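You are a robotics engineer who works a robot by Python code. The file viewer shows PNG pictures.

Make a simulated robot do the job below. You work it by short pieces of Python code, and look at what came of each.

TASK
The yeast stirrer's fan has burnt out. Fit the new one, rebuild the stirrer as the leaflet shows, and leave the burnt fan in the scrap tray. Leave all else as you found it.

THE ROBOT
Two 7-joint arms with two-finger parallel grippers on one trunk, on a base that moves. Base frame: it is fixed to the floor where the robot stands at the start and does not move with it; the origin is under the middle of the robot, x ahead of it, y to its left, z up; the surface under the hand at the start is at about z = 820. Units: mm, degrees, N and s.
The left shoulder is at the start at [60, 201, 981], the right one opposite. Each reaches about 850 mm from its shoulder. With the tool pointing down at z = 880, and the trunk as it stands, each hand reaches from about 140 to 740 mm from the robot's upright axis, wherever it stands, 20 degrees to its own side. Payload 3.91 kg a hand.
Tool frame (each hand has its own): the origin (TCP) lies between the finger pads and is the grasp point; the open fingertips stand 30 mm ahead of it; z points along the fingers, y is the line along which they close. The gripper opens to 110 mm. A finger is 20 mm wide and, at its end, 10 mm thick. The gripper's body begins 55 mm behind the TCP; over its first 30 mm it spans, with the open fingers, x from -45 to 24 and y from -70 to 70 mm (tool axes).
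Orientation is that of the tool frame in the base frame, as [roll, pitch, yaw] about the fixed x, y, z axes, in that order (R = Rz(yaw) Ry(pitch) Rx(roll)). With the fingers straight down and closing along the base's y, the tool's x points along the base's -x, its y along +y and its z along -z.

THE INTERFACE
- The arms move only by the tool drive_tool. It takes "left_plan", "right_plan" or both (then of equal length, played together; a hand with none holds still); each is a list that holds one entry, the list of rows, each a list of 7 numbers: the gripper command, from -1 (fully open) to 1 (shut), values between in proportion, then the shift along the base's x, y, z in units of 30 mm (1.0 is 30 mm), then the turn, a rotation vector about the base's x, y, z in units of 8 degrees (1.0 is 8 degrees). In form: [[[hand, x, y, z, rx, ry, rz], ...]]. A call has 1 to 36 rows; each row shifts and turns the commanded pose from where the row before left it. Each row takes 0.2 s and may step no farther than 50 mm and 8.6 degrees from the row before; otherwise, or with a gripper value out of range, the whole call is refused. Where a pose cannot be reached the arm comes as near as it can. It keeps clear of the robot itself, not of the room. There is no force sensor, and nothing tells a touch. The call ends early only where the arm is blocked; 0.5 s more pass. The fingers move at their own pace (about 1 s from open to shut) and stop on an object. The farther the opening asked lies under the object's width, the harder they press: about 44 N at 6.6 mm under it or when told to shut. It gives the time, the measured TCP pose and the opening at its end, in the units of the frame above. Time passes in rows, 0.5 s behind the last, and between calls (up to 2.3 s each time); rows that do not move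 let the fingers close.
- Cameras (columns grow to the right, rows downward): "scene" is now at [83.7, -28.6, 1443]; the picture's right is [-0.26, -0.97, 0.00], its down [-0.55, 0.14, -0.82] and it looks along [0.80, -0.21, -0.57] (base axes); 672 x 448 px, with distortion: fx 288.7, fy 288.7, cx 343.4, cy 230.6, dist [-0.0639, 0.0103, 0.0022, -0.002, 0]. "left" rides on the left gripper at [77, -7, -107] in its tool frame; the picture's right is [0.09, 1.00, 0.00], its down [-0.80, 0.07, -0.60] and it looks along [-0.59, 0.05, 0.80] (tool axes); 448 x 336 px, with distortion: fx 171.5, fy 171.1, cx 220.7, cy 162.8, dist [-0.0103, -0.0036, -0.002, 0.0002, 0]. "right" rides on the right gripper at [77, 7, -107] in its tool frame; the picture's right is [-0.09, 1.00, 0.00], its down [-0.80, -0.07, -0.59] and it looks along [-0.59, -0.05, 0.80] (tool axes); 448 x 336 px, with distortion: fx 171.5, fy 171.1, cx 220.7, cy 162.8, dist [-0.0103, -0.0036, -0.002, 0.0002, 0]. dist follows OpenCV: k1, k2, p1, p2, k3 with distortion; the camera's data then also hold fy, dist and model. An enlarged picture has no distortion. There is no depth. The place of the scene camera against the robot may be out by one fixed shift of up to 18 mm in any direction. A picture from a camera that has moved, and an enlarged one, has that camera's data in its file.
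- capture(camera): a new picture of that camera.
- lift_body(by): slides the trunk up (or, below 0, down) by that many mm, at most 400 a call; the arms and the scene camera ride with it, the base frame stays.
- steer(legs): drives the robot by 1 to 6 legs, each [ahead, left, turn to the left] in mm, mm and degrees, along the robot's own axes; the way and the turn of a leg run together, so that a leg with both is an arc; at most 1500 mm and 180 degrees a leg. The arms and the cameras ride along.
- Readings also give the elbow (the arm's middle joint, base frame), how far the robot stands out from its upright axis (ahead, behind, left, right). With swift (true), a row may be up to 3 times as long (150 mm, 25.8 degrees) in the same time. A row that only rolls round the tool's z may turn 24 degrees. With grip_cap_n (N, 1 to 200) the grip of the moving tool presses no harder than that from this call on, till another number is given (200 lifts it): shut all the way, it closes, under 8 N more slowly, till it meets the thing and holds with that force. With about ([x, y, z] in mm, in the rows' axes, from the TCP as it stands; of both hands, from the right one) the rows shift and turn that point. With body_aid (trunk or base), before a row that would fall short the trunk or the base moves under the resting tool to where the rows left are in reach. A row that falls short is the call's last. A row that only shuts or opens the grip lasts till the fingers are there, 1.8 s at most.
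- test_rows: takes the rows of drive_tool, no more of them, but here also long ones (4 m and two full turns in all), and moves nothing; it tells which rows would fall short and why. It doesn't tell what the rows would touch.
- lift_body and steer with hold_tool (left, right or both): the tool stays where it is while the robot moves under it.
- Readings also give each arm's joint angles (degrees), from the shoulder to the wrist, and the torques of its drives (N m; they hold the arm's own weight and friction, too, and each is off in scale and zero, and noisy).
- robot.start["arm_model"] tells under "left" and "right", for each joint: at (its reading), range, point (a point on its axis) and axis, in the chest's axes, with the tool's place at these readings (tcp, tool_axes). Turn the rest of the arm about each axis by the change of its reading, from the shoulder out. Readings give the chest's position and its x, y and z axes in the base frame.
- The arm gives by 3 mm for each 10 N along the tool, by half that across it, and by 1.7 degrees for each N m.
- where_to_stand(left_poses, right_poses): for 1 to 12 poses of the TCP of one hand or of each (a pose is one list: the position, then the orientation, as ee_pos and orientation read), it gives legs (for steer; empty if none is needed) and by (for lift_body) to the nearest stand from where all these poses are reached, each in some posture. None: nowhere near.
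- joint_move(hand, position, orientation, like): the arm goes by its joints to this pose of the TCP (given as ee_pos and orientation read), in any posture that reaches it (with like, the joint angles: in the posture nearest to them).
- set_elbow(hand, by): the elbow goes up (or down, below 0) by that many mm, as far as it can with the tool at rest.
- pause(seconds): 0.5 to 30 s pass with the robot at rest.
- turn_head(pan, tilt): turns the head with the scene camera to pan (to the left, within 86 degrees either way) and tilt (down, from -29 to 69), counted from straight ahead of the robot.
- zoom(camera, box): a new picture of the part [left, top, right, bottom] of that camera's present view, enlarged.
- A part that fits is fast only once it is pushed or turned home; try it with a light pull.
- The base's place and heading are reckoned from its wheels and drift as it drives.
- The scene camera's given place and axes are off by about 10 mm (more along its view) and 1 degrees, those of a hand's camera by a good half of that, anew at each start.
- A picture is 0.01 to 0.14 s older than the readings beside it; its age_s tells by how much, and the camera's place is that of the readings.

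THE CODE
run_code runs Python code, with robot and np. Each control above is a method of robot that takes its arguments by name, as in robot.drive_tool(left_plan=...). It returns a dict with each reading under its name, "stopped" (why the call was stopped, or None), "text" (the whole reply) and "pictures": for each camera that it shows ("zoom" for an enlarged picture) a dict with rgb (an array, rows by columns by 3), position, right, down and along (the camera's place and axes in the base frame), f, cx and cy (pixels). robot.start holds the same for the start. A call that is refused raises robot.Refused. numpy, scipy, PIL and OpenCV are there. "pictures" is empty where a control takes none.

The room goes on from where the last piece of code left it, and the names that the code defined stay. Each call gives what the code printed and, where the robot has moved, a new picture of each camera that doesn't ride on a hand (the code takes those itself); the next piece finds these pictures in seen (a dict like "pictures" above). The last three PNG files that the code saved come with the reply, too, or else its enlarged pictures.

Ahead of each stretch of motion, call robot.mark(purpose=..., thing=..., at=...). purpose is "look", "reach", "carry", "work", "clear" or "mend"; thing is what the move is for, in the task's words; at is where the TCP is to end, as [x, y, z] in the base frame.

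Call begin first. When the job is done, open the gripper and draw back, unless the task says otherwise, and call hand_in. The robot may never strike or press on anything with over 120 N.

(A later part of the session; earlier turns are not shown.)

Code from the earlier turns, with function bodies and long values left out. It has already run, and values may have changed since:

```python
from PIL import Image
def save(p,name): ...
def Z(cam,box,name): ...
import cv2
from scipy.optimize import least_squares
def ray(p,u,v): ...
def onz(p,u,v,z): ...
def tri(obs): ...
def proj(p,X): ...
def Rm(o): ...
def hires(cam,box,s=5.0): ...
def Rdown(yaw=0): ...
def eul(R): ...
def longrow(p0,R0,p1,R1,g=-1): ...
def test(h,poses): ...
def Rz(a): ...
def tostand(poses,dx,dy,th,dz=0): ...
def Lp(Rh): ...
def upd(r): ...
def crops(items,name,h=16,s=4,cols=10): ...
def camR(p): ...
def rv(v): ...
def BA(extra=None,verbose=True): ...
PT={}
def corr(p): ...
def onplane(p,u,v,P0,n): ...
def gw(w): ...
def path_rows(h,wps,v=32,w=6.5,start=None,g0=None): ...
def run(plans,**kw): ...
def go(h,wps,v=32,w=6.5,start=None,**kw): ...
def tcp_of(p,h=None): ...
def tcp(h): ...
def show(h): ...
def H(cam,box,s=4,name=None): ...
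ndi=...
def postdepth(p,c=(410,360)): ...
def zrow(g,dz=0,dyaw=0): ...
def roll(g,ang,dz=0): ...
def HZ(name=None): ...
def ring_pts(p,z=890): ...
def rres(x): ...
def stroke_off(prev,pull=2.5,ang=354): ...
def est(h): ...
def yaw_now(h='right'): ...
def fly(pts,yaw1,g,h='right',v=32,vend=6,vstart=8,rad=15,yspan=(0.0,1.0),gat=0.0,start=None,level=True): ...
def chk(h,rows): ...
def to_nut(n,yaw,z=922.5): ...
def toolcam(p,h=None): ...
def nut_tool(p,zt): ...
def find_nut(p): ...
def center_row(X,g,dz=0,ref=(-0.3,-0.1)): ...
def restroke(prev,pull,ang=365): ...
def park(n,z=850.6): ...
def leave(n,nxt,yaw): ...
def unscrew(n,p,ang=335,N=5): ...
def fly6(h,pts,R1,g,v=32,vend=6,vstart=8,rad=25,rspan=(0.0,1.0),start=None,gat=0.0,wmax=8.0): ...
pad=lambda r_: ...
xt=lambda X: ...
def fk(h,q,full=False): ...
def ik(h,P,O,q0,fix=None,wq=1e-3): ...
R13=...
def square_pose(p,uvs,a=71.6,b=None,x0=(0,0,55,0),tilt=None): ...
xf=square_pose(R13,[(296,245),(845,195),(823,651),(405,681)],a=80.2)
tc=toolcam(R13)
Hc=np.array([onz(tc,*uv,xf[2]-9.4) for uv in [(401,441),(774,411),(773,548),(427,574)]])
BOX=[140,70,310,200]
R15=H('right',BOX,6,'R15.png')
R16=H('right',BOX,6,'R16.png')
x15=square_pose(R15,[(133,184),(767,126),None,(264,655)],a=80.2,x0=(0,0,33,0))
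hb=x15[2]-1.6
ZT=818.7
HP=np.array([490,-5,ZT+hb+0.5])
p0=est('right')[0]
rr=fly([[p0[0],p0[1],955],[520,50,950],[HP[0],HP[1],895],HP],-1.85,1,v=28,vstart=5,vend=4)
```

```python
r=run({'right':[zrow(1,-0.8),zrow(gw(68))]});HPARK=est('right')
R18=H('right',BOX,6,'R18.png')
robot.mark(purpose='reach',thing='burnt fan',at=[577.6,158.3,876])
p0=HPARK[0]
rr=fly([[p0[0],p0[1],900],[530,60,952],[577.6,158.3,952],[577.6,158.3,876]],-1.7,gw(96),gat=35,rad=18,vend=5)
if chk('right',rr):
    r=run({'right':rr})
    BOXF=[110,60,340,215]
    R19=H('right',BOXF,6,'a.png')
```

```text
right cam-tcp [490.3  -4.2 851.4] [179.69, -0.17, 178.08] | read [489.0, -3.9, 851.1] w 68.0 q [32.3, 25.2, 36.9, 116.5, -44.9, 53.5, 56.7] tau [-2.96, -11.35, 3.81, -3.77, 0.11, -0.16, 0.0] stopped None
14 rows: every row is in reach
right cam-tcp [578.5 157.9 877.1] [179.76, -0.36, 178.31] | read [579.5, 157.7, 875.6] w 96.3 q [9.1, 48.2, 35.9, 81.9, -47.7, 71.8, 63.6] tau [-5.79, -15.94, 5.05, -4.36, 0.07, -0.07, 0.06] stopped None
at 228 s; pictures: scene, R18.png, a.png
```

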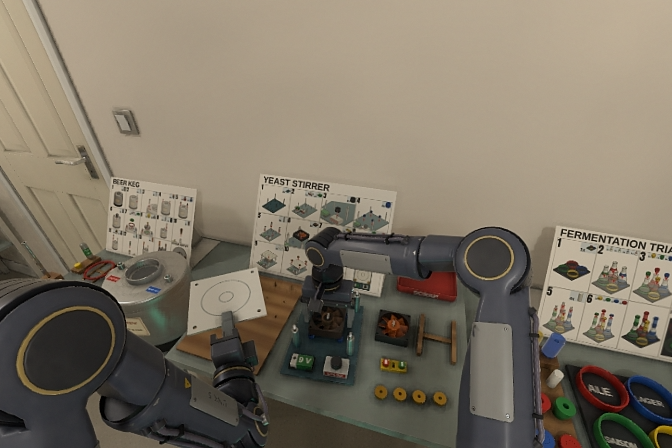

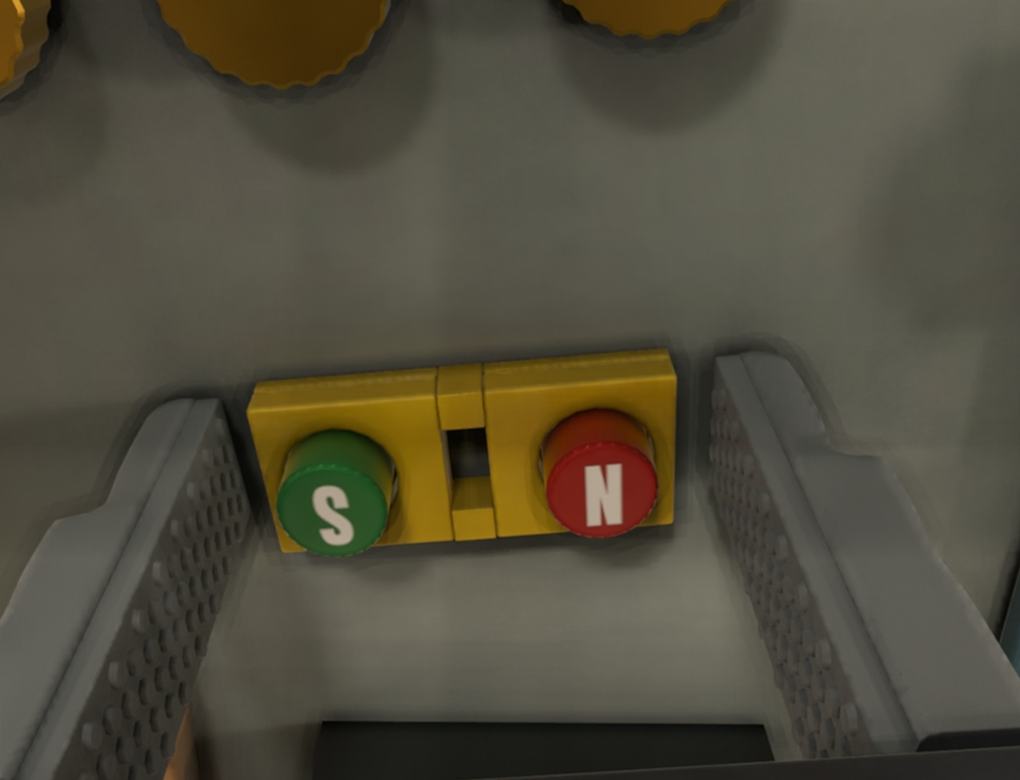

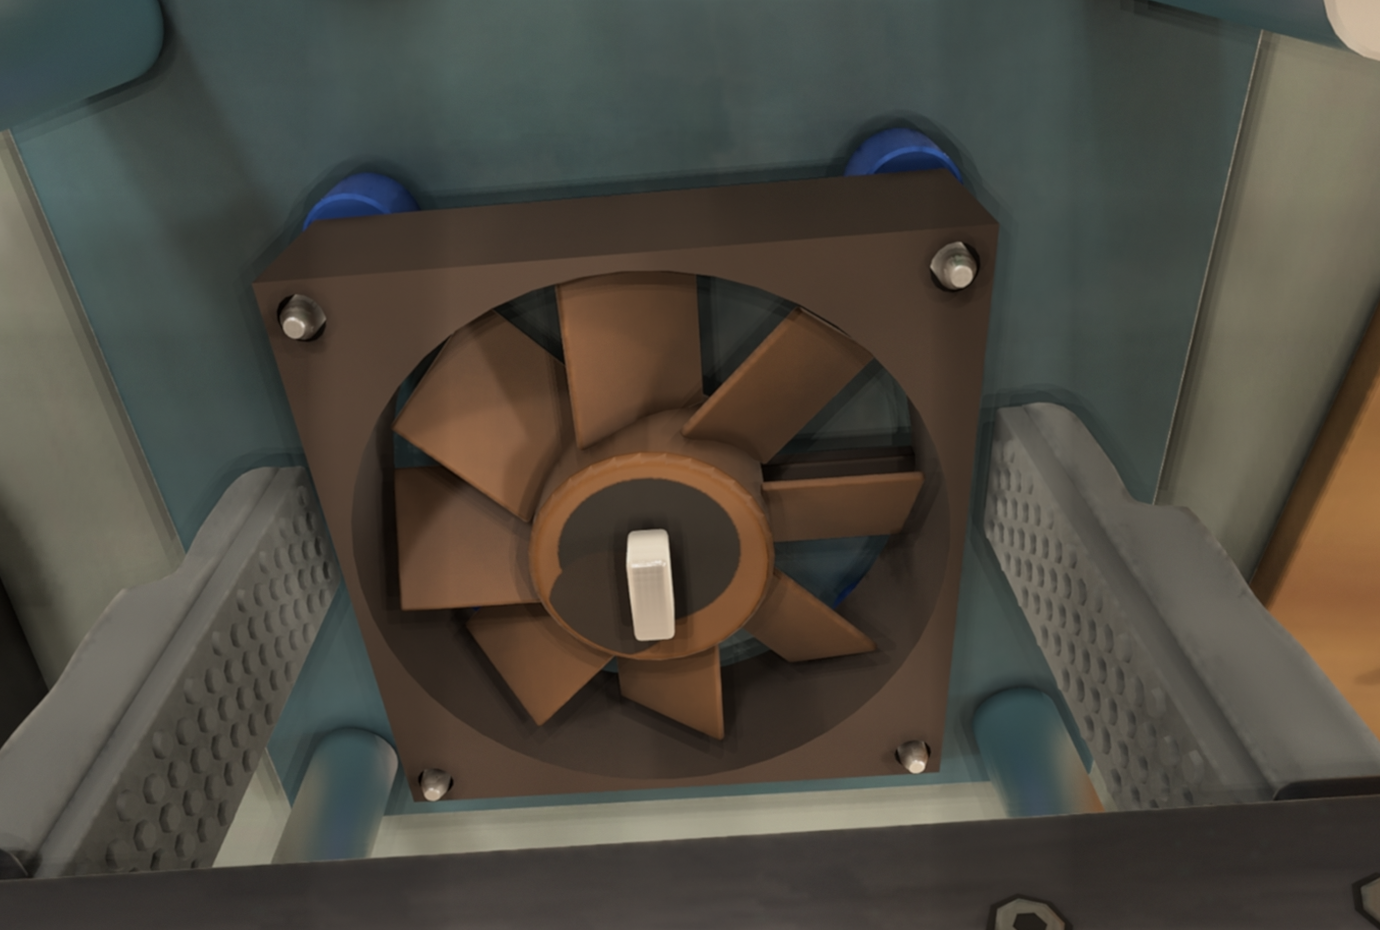

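```python
x19=square_pose(R19,[(253,286),(998,221),(939,771),(415,801)],a=80.2,x0=(0,0,13,0))
robot.mark(purpose='carry',thing='burnt fan',at=[577.6,158.3,910])
r=run({'right':[zrow(1)]},grip_cap_n=30)
R20=H('right',BOXF,6,'R20.png');FAN0=est('right')
S9=H('scene',[290,290,370,370],10,'S9.png')
r=run({'right':[zrow(1,2)]*3})
R21=H('right',BOXF,6,'R21.png')
```

```text
pose [0.35, 0.36, 11.37, 0.52] res [-1.8, -0.9, 0.2, 2.0, 0.9, -0.8, 1.4, -0.8]
right cam-tcp [579.6 156.9 877.4] [179.72, -0.02, 178.4] | read [579.2, 157.4, 876.1] w 80.4 q [9.2, 48.0, 35.9, 82.3, -47.8, 71.4, 63.8] tau [-5.4, -15.02, 4.67, -4.0, -0.05, -0.24, 0.09] stopped None
right cam-tcp [578.6 159.7 882.4] [179.77, -0.09, 178.53] | read [578.5, 158.2, 883.1] w 80.4 q [8.8, 47.6, 36.1, 81.7, -47.3, 72.4, 63.5] tau [-6.14, -15.81, 5.05, -5.03, 0.11, -0.07, 0.02] stopped None
at 230 s; pictures: scene, R20.png, S9.png, R21.png
```

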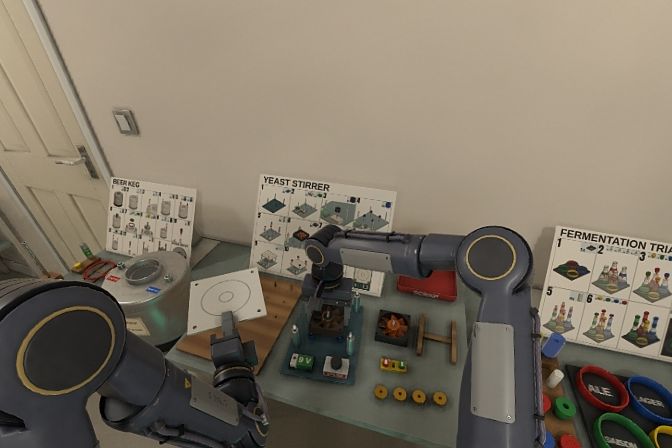

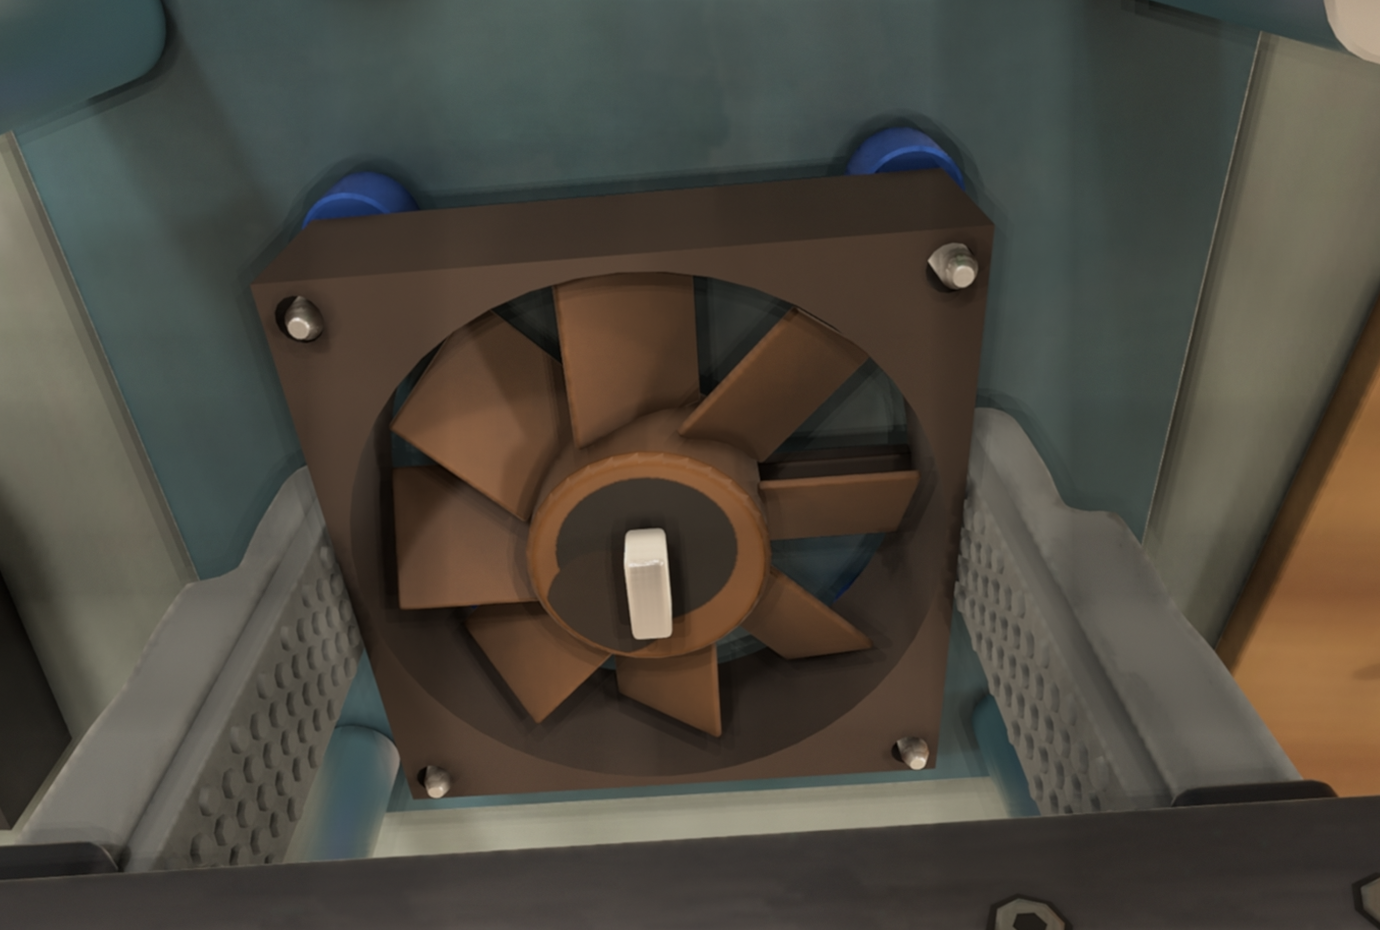

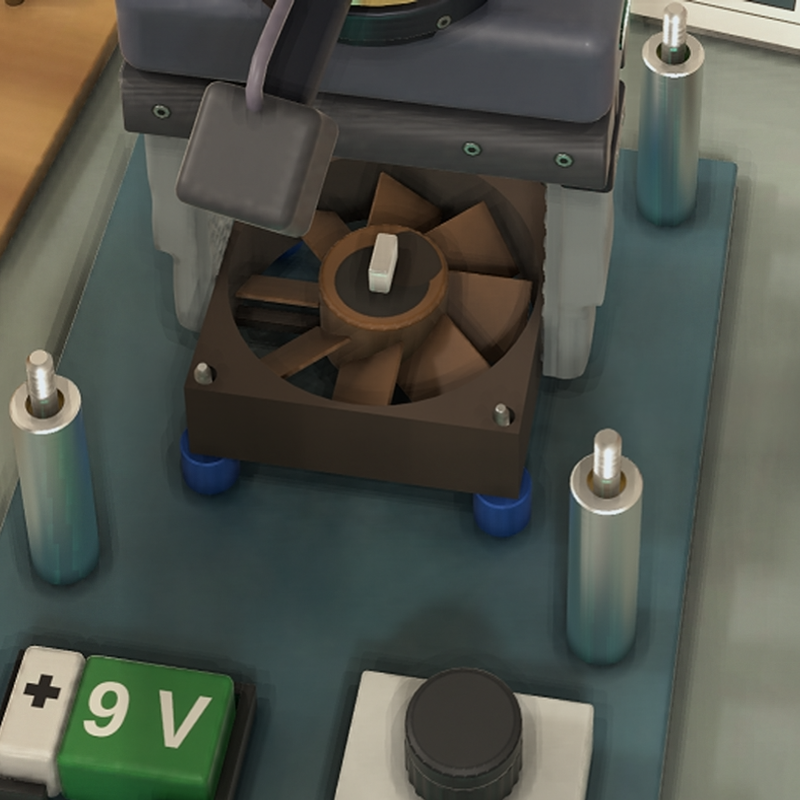

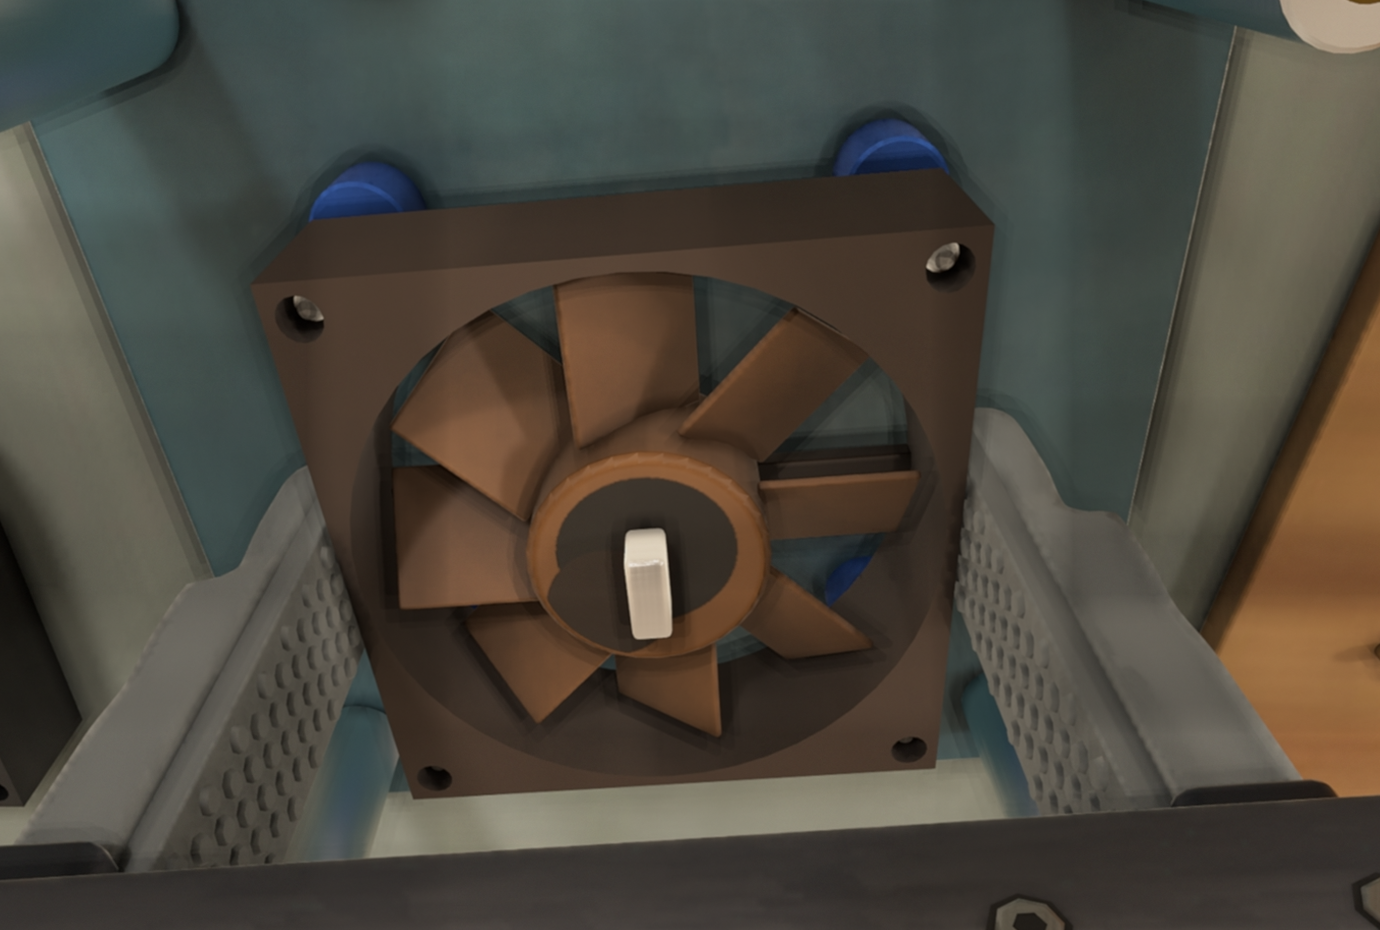

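```python
r=run({'right':[zrow(1,6),zrow(1,8),zrow(1,8),zrow(1,5)]})
R22=H('right',BOXF,6,'R22.png');FAN1=est('right')
S10=H('scene',[290,290,370,370],10,'S10.png')
```

```text
right cam-tcp [576.6 157.  909.5] [179.7, -0.23, 178.48] | read [578.1, 156.8, 910.2] w 80.4 q [8.0, 45.3, 36.8, 80.2, -45.4, 75.5, 62.3] tau [-5.71, -15.2, 5.03, -5.14, 0.09, -0.03, 0.05] stopped None
at 231 s; pictures: scene, R22.png, S10.png
```

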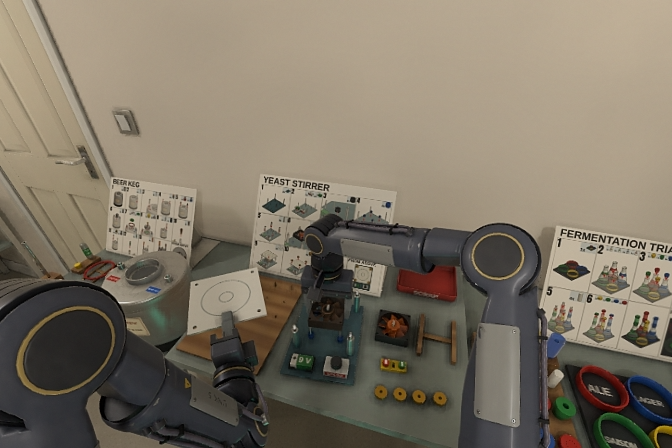

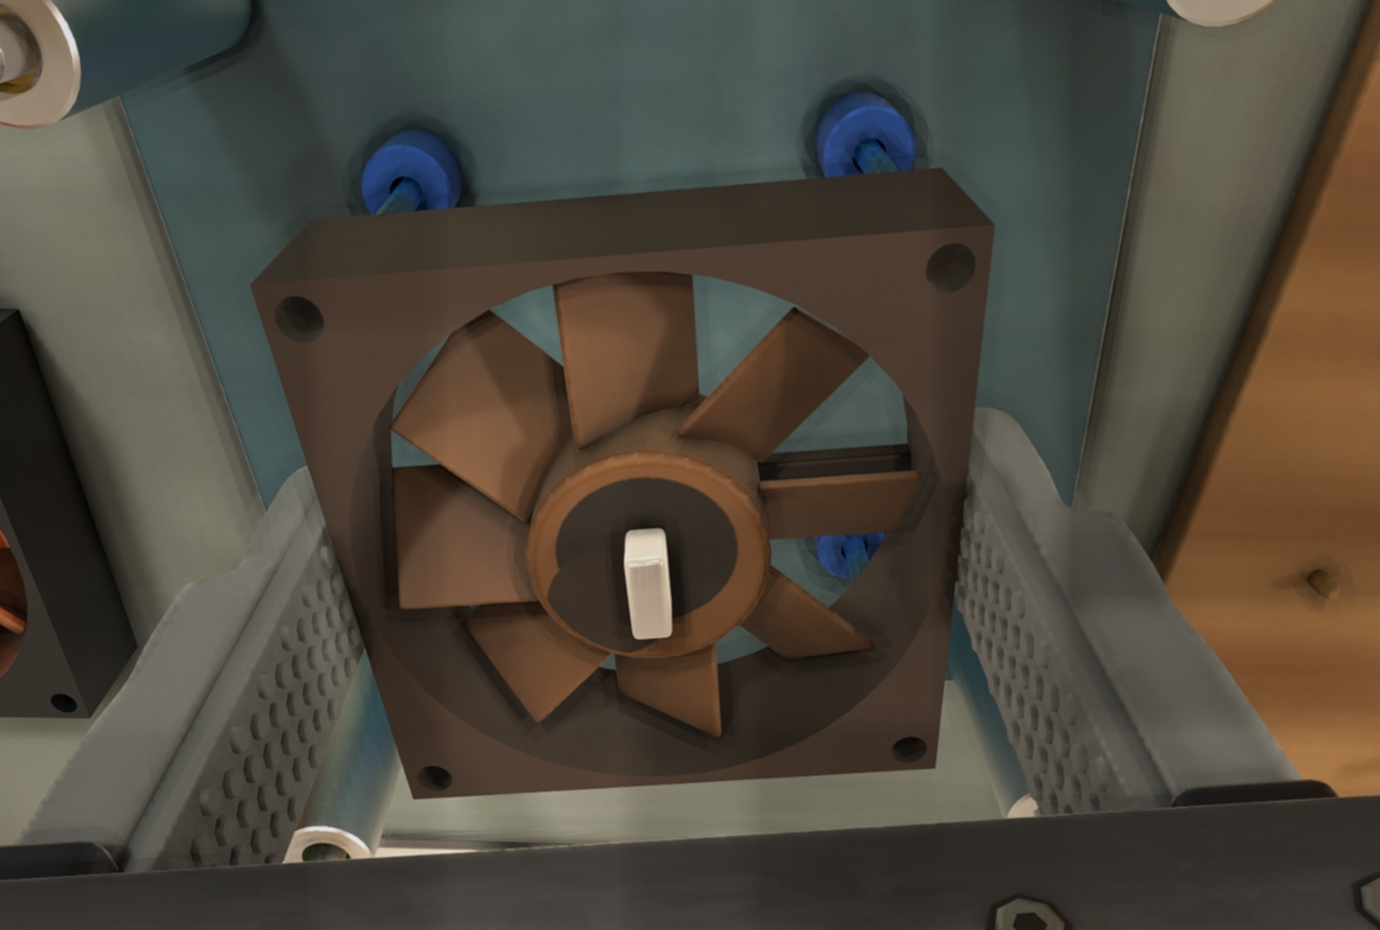

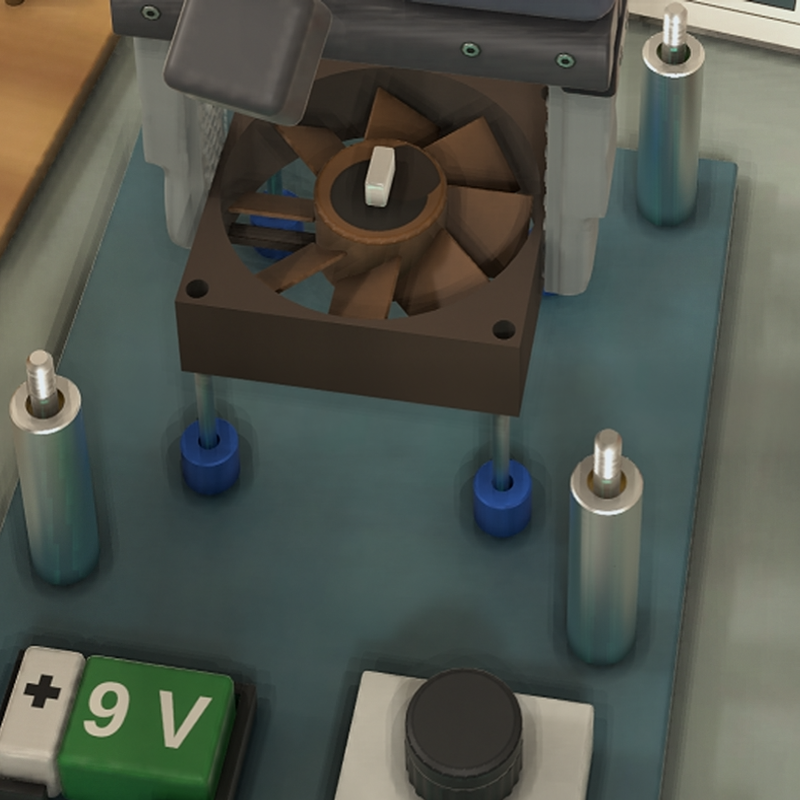

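```python
p0=FAN1[0];TR=np.array([777,-109,860.5])
rr=fly([[p0[0],p0[1],962],[630,10,958],[TR[0],TR[1],915],TR],-9.5,1,v=32,vend=4,rad=22,yspan=(50,-50))
if chk('right',rr):
    robot.mark(purpose='carry',thing='burnt fan',at=[float(x) for x in TR])
    r=run({'right':rr})
    R23=H('right',[60,20,400,215],4,'a.png')
    S11=H('scene',[270,240,480,380],7,'s.png')
```

```text
18 rows: every row is in reach
right cam-tcp [ 777.2 -109.7  860.6] [179.83, -0.35, 170.19] | read [777.9, -109.6, 859.5] w 80.4 q [29.1, 59.3, 32.0, 36.8, -46.6, 84.9, 22.1] tau [-6.35, -20.17, 3.34, -5.09, 0.06, 0.0, 0.01] stopped None
at 235 s; pictures: scene, a.png, s.png
```

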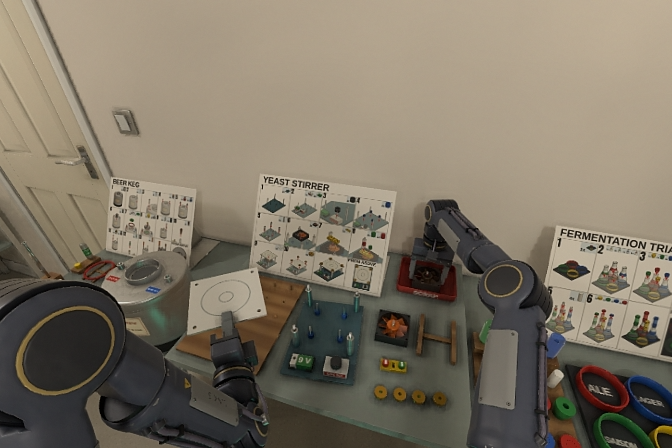

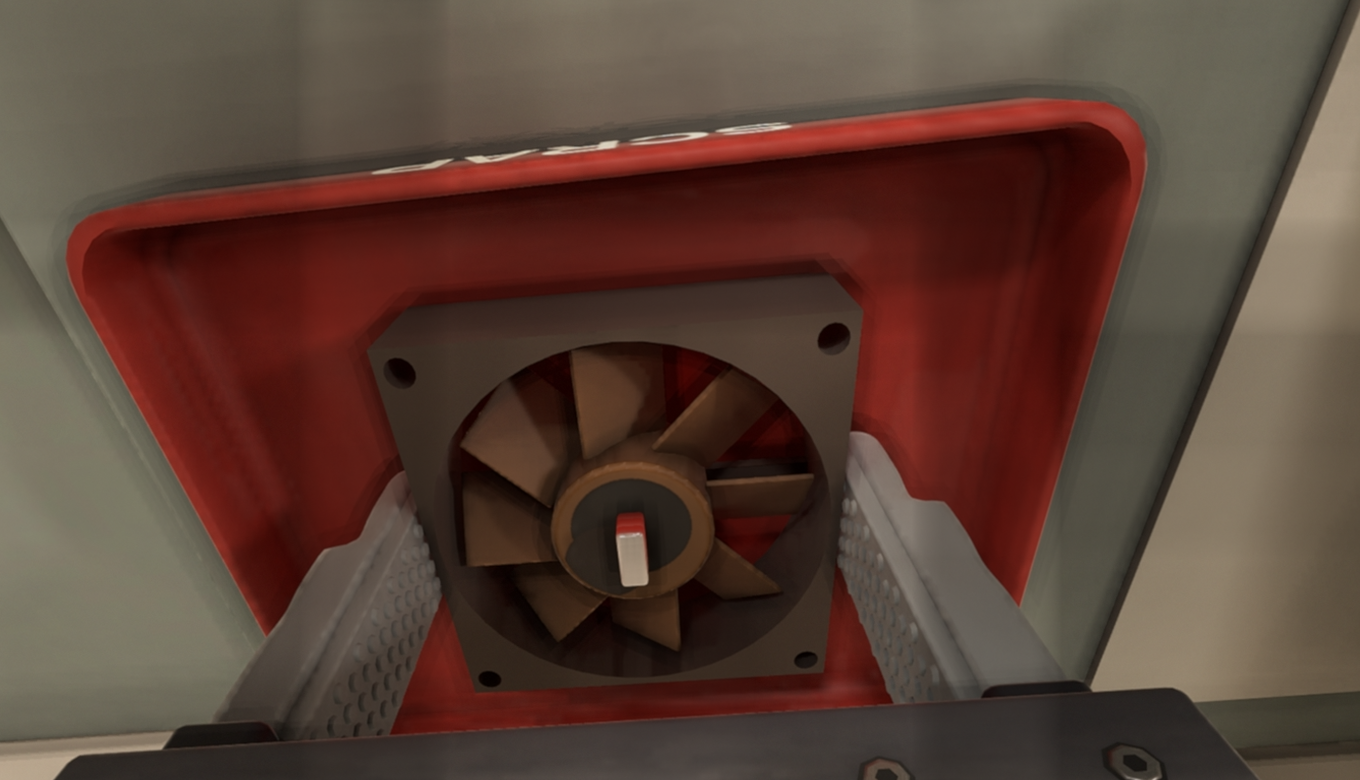

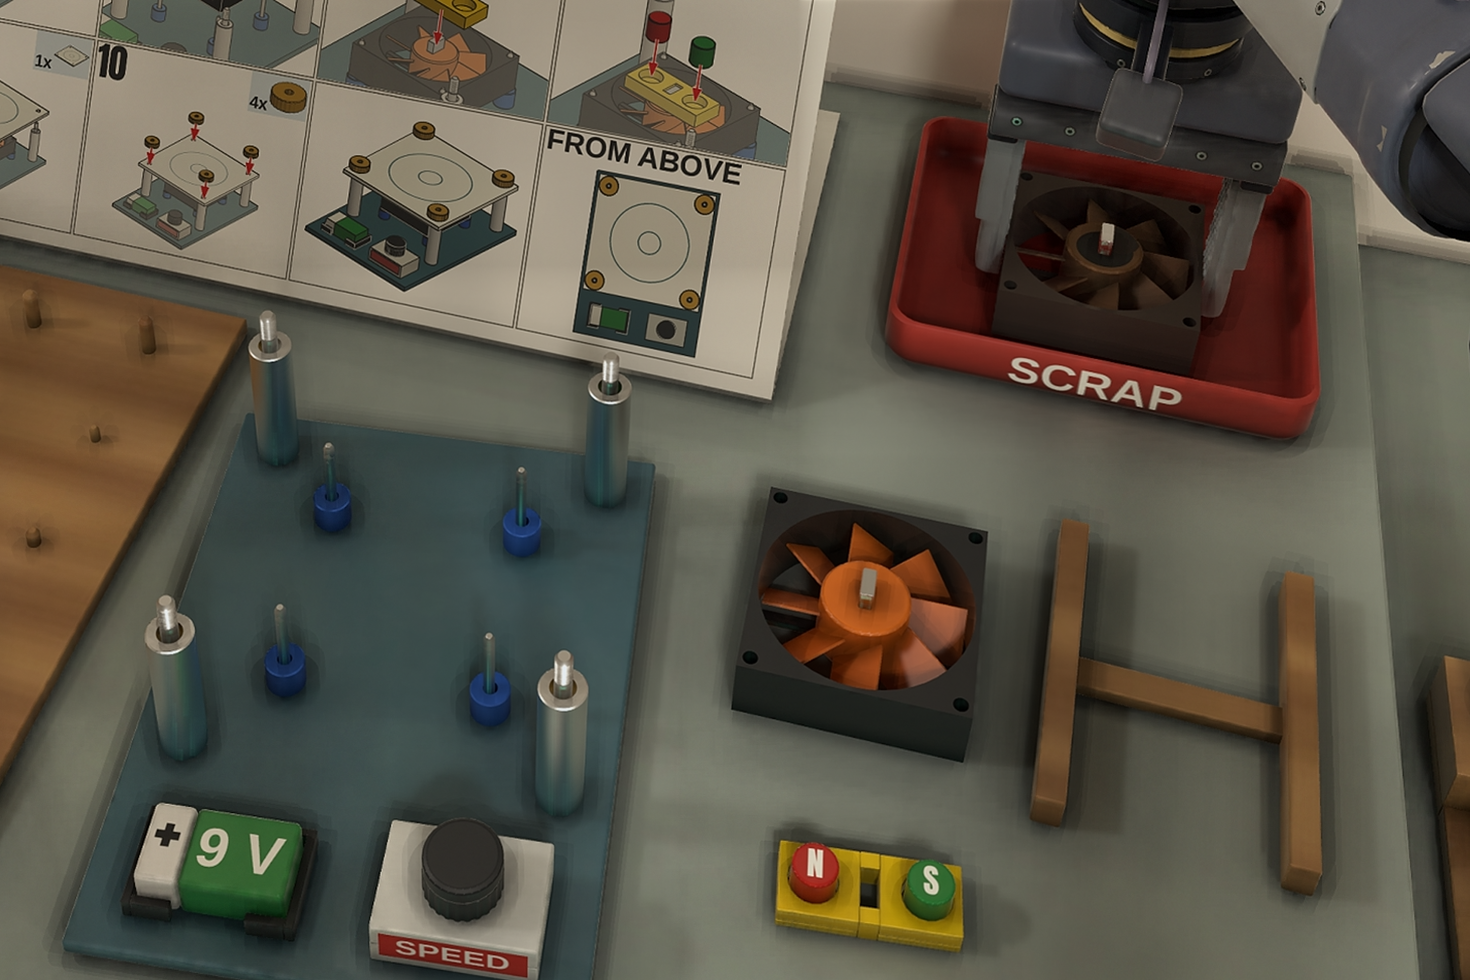

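```python
c11=corr(S11)
F=np.array([onz(c11,*uv,843.2) for uv in [(961,705),(750,657),(780,497),(976,538)]]);print(F,F.mean(0))
Fc=np.array([PT[k] for k in('fFR','fFL','fBL','fBR')]);print(Fc.mean(0));d=(Fc[1]-Fc[0]+Fc[2]-Fc[3]);fy=np.degrees(np.arctan2(-d[0],d[1]));print(fy)
ey=Rz(fy)[:,1];gap=min(-(onz(c11,*uv,z)-F.mean(0))@ey for uv in [(1060,521),(1034,793)] for z in (834,));print('rail from fan centre',gap)
r=run({'right':[zrow(1,-1.8),zrow(gw(94))]})
robot.mark(purpose='reach',thing='new fan',at=[590.7,-4.9,857])
p0=est('right')[0];fc=(F.mean(0)+Fc.mean(0))/2
rr=fly([[p0[0],p0[1],915],[fc[0],fc[1],915],[fc[0],fc[1],857]],fy,gw(93),rad=18,vend=5,yspan=(30,-40))
if gap>61 and chk('right',rr):
    r=run({'right':rr})
    R24=H('right',BOXF,6,'a.png')
```

```text
[[550.3 -35.  843.2]
 [560.6  36.  843.2]
 [631.4  26.2 843.2]
 [621.2 -45.1 843.2]] [590.9  -4.5 843.2]
[590.7  -4.9 843.2]
-7.987226160323236
rail from fan centre 62.34247658772416
right cam-tcp [ 778.7 -110.3  857.8] [179.79, -0.51, 170.19] | read [779.2, -109.4, 858.1] w 94.4 q [29.1, 59.6, 31.9, 36.3, -46.6, 85.1, 21.8] tau [-6.95, -19.74, 2.94, -5.09, 0.0, -0.01, 0.1] stopped None
14 rows: every row is in reach
right cam-tcp [589.2  -2.7 857.5] [-179.92, -0.19, 172.16] | read [589.1, -2.9, 857.9] w 93.2 q [30.2, 35.6, 34.8, 95.1, -45.5, 63.2, 53.5] tau [-4.42, -14.44, 4.65, -4.36, 0.03, -0.18, 0.09] stopped None
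at 239 s; pictures: scene, a.png
```

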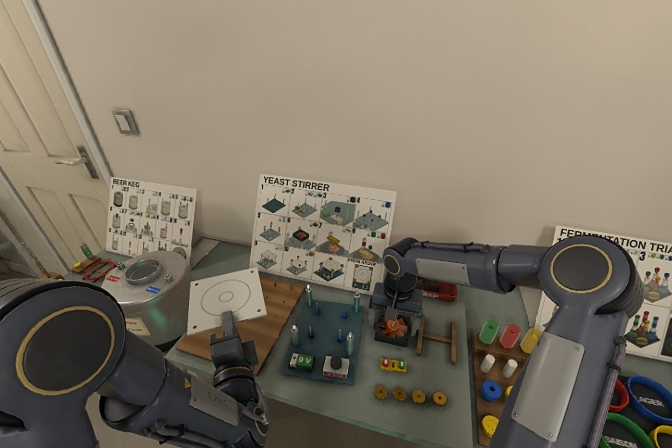

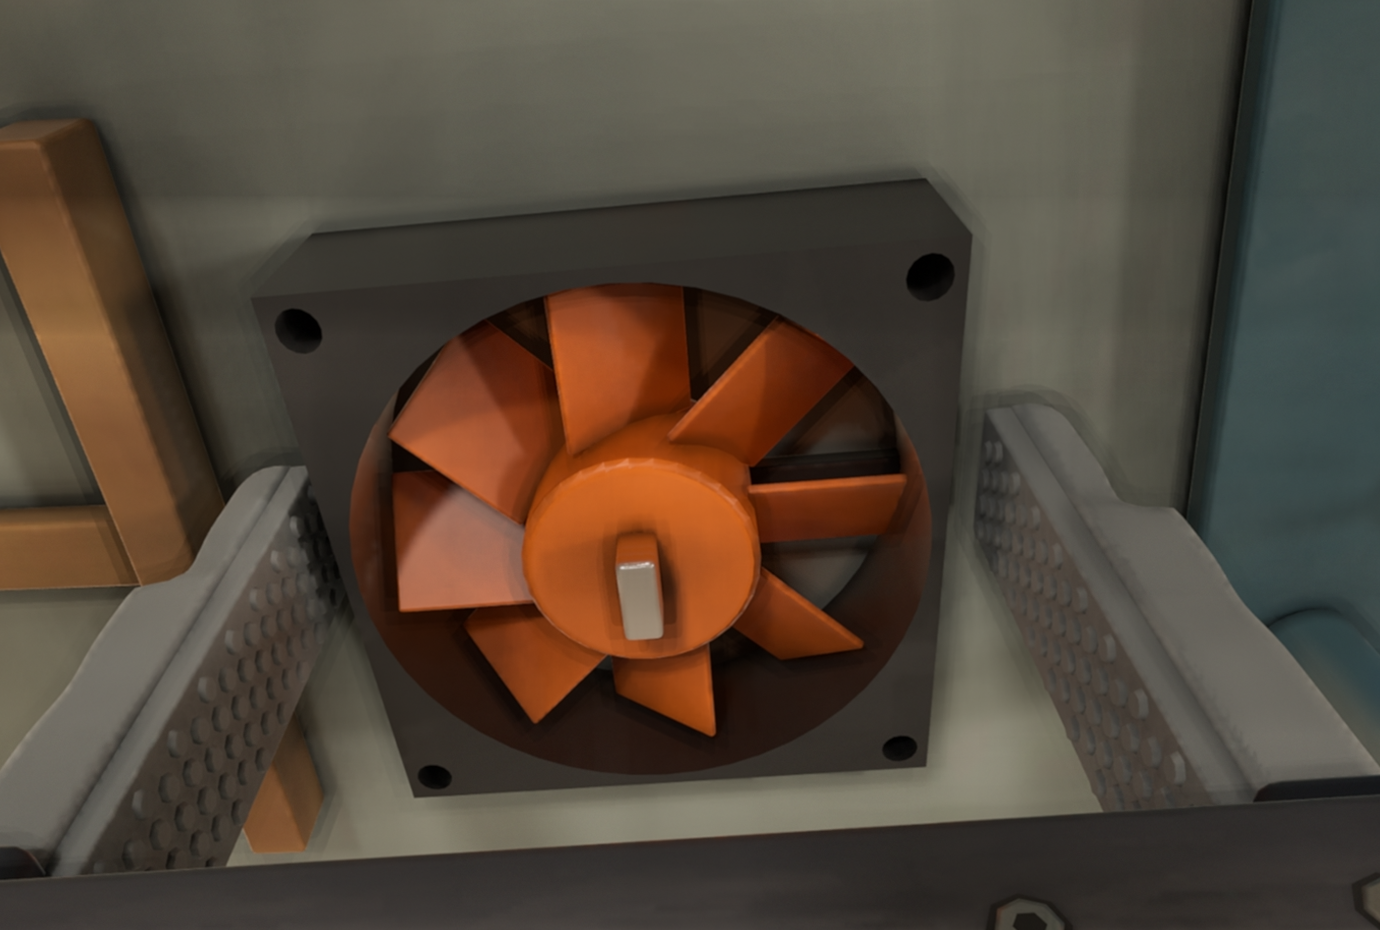

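```python
robot.mark(purpose='carry',thing='new fan',at=[577.6,158.3,877])
r=run({'right':[zrow(1)]},grip_cap_n=35)
R25=H('right',BOXF,6,'a.png')
def fit_ell(p,c,ax,dark=True,ch=0,band=(.7,1.35),angs=None):
    g=ndi.gaussian_filter(np.log(p['rgb'][...,ch].astype(float)+5),.9);c=np.array(c,float)
    a=np.linspace(0,2*np.pi,60,endpoint=False) if angs is None else np.radians(angs);ks=np.linspace(*band,66)
    for it in range(3):
        E=[]
        for t in a:
            v=ndi.map_coordinates(g,[c[1]+ks*ax[1]*np.sin(t),c[0]+ks*ax[0]*np.cos(t)],order=1);d=np.gradient(v)*(1 if dark else -1);k=ks[np.argmax(d)]
            E.append([c[0]+k*ax[0]*np.cos(t),c[1]+k*ax[1]*np.sin(t)])
        E=np.array(E,np.float32);e=cv2.fitEllipse(E);c=np.array(e[0])
    return c
def fanholes(p,g=((299,318),(950,267),(909,749),(434,778))):
    U=[fit_ell(p,c,ax) for c,ax in zip(g,((24,22.5),(24,24),(17.5,12.5),(17,12)))];print(np.array(U).tolist().__repr__()[:0],np.array(U).ravel());return U
def pose6(p,uvs,M,x0):
    c=toolcam(p);U=np.array(uvs,float)
    s=least_squares(lambda x:(proj(c,M@rv(x[3:]).T+x[:3])-U).ravel(),x0);print('pose6',np.round(s.x,2).tolist(),'res',np.round(s.fun,1).tolist());return s.x
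MF=np.array([[1,-1,0],[1,1,0],[-1,1,0],[-1,-1,0]])*71.5/2
U22=fanholes(R22);U25=fanholes(R25,((304,330),(937,277),(904,748),(439,777)))
o=pose6(R22,U22,MF,[0,0,12,0,0,0]);nw=pose6(R25,U25,MF,[0,0,12,0,0,0])
o4=square_pose(R22,U22,71.5);n4=square_pose(R25,U25,71.5)
crops([('o',R22,u) for u in U22]+[('n',R25,u) for u in U25],'b.png',h=32,s=3,cols=4)
```

```text
right cam-tcp [590.   -2.5 857.5] [-179.94, -0.24, 172.31] | read [589.3, -3.1, 858.2] w 79.9 q [30.2, 35.7, 34.8, 95.0, -45.3, 63.4, 53.3] tau [-4.45, -14.56, 4.47, -4.25, 0.08, -0.2, 0.02] stopped None
 [298.9 319.1 950.6 267.4 908.8 749.5 434.1 778.1]
 [308.9 329.6 940.6 275.7 907.2 747.3 442.3 775.9]
pose6 [0.51, 0.03, 11.4, 0.44, 0.07, 0.78] res [-0.0, -0.1, -0.0, 0.0, -0.0, -0.0, 0.1, 0.0]
pose6 [-1.47, -0.06, 14.02, -0.04, -0.15, 0.23] res [0.0, 0.0, 0.0, -0.0, -0.0, 0.0, 0.0, -0.0]
pose [0.52, -0.02, 11.4, 0.67] res [-0.2, -0.4, -0.6, 0.1, 0.5, 1.1, 0.5, -0.7]
pose [-1.45, -0.05, 13.97, 0.25] res [-0.3, 0.3, 0.4, 0.2, -0.1, -0.4, 0.0, -0.2]
at 240 s; pictures: scene, a.png, b.png
```

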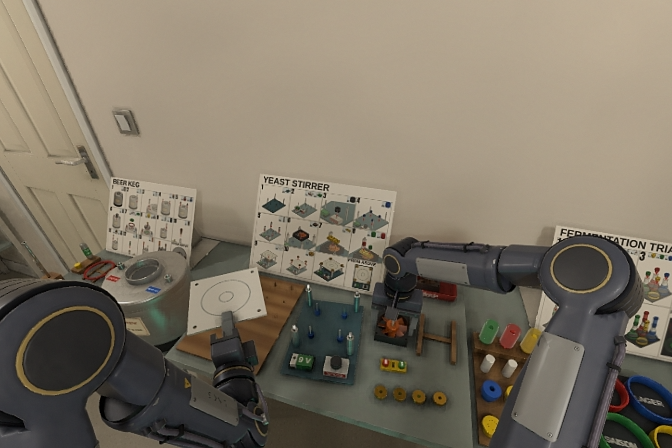

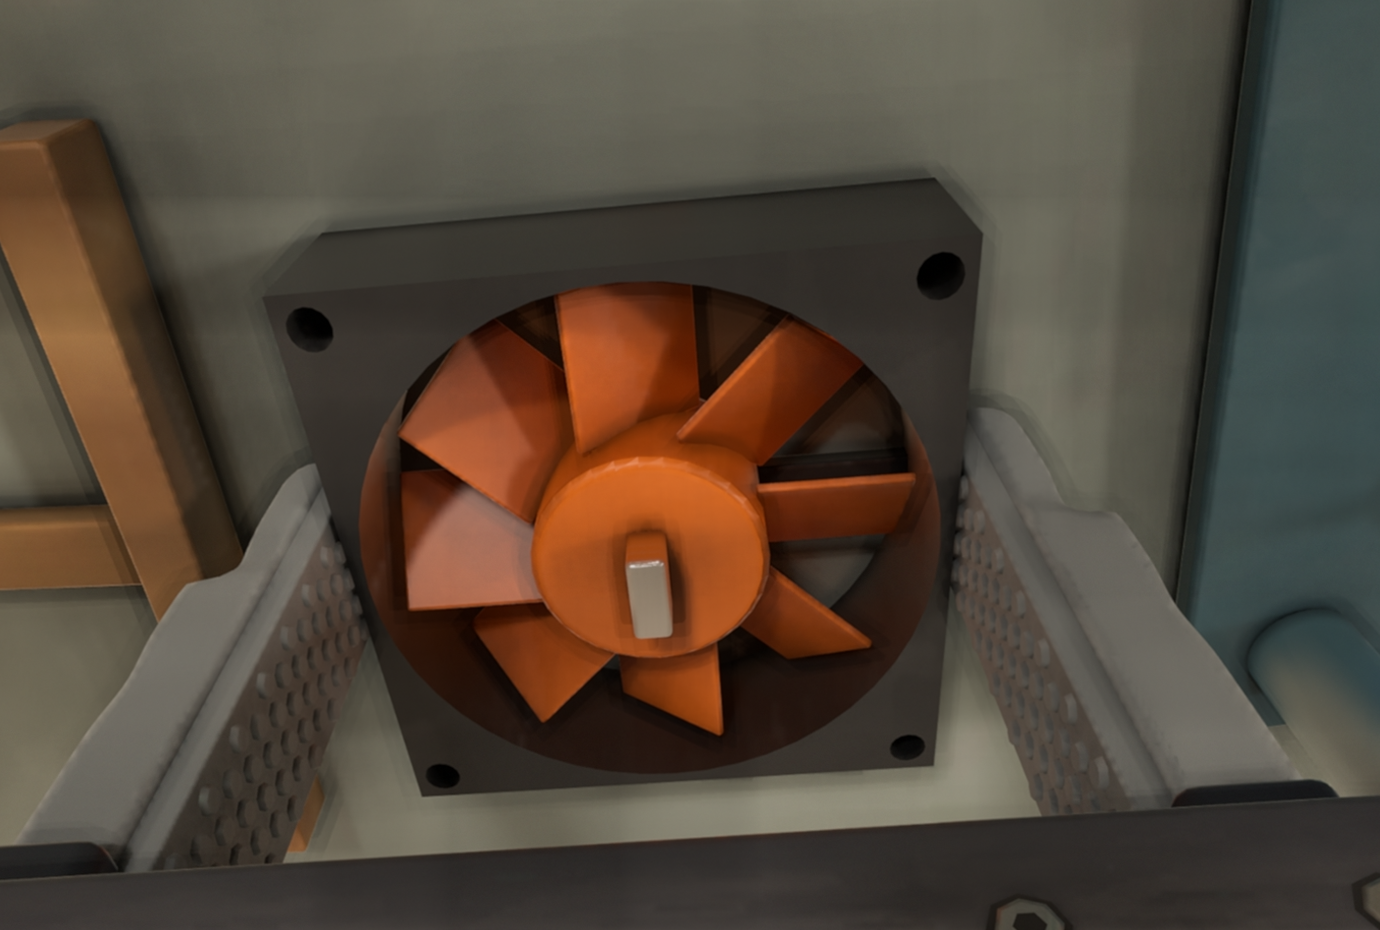

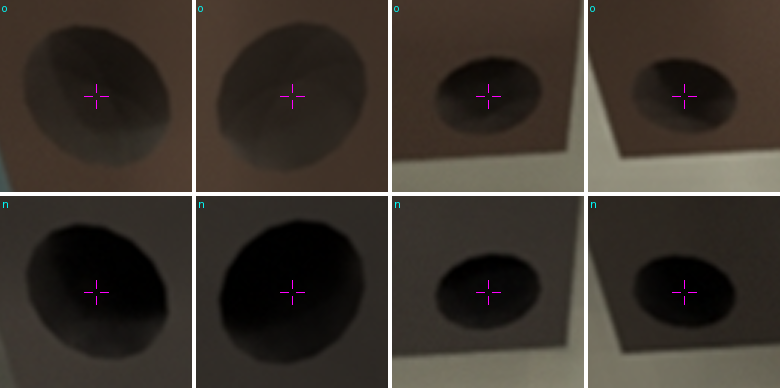

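```python
p0=est('right')[0];T=np.array([576.6,158.3,909.5])
rr=fly([[p0[0],p0[1],958],[T[0],T[1],958],T],-1.87,1,v=30,vend=4,rad=22,yspan=(40,-40))
if chk('right',rr):
    r=run({'right':rr})
    R26=H('right',BOXF,6,'a.png')
    S12=H('scene',[290,290,370,370],10,'s.png')
```

```text
14 rows: every row is in reach
right cam-tcp [575.3 156.7 909.6] [179.55, 0.02, 177.97] | read [575.9, 157.2, 908.4] w 79.9 q [8.4, 45.1, 37.3, 80.9, -45.8, 75.2, 63.4] tau [-5.64, -15.53, 5.06, -4.92, 0.07, -0.05, 0.04] stopped None
at 243 s; pictures: scene, a.png, s.png
```

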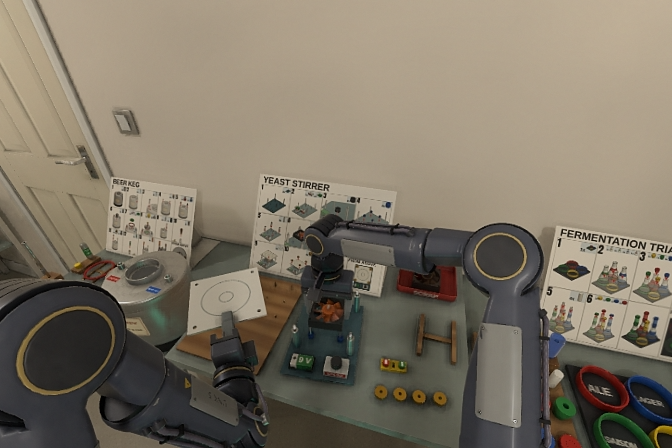

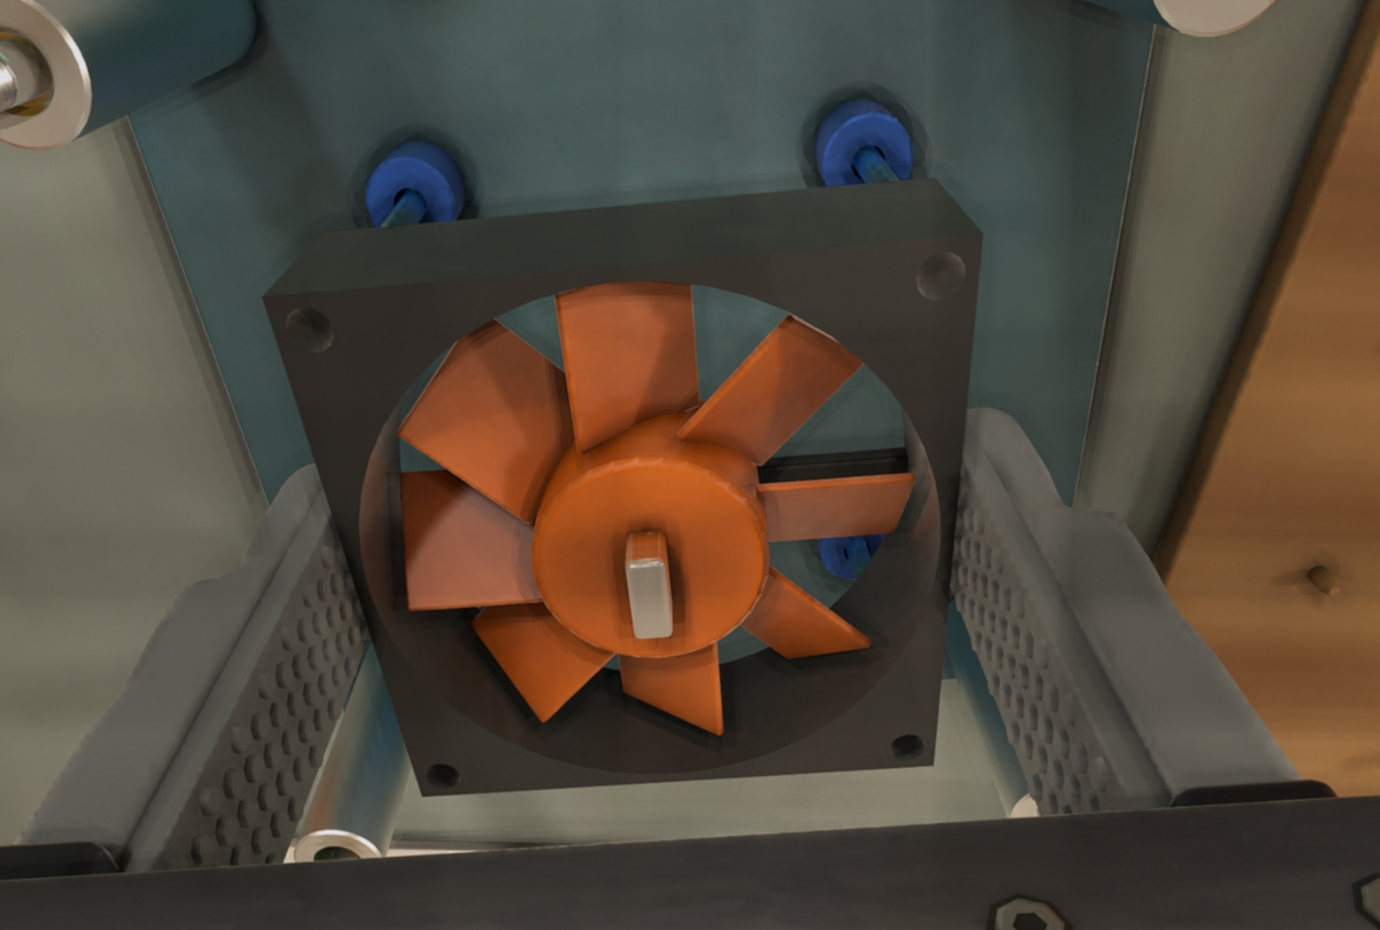

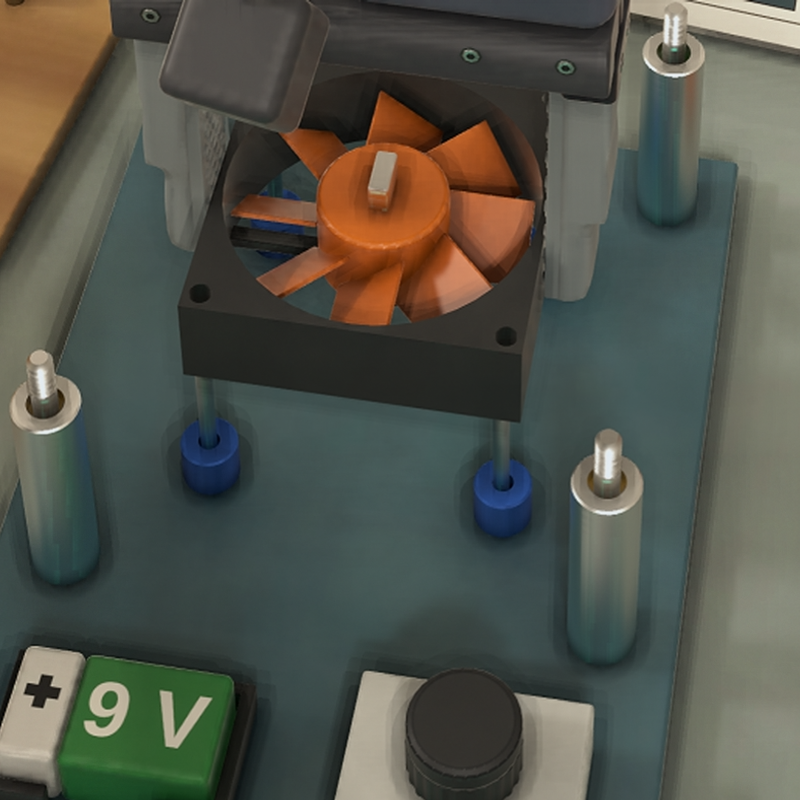

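```python
g26=[(410,203),(869,160),(853,552)];g22=[(404,192),(871,154),(853,551)]
crops([('26',R26,u) for u in g26]+[('22',R22,u) for u in g22],'b.png',h=60,s=3,cols=3)
for p,g,Rt in ((R26,g26,est('right')[1]),(R22,g22,FAN1[1])):
    tilt=Rt.T@Rdown(np.degrees(np.arctan2(-Rt[1,0],-Rt[0,0])))
    x=square_pose(p,g+[None],71.5,x0=(0,0,70,0),tilt=tilt);print(' tips',x[:3]+tilt@[0,0,-28])
U26=fanholes(R26,U25);pose6(R26,U26,MF,[0,0,12,0,0,0])
c12_=corr(S12);c10=corr(S10);c9=corr(S9)
print('new',[onz(c12_,*uv,895) for uv in ((199.5,293.5),(506,336.5))])
print('old lifted',[onz(c10,*uv,896.4) for uv in ((197,289),(504,330))])
print('pins',[onz(c9,*uv,866.3) for uv in ((203,366),(502,407))])
```

```text
pose [-1.61, 0.39, 68.82, 0.55] res [-0.2, -1.4, -1.2, 1.4, 1.8, -0.1]
 tips [-1.6  0.6 40.8]
pose [0.11, 0.11, 66.91, 0.95] res [0.5, -0.7, -1.2, 0.0, 0.9, 0.9]
 tips [ 0.2  0.2 38.9]
 [309.1 328.7 940.  275.1 907.5 746.4 442.1 775.3]
pose6 [-1.44, -0.08, 14.15, -0.07, -0.2, 0.22] res [-0.0, 0.1, 0.2, -0.3, -0.5, 0.2, 0.3, -0.0]
new [array([542.8, 194.6, 895. ]), array([539.6, 122.9, 895. ])]
old lifted [array([542.9, 195.1, 896.4]), array([540.2, 123.4, 896.4])]
pins [array([544.5, 195.6, 866.3]), array([541.7, 123.9, 866.3])]
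at 243 s; pictures: b.png
```

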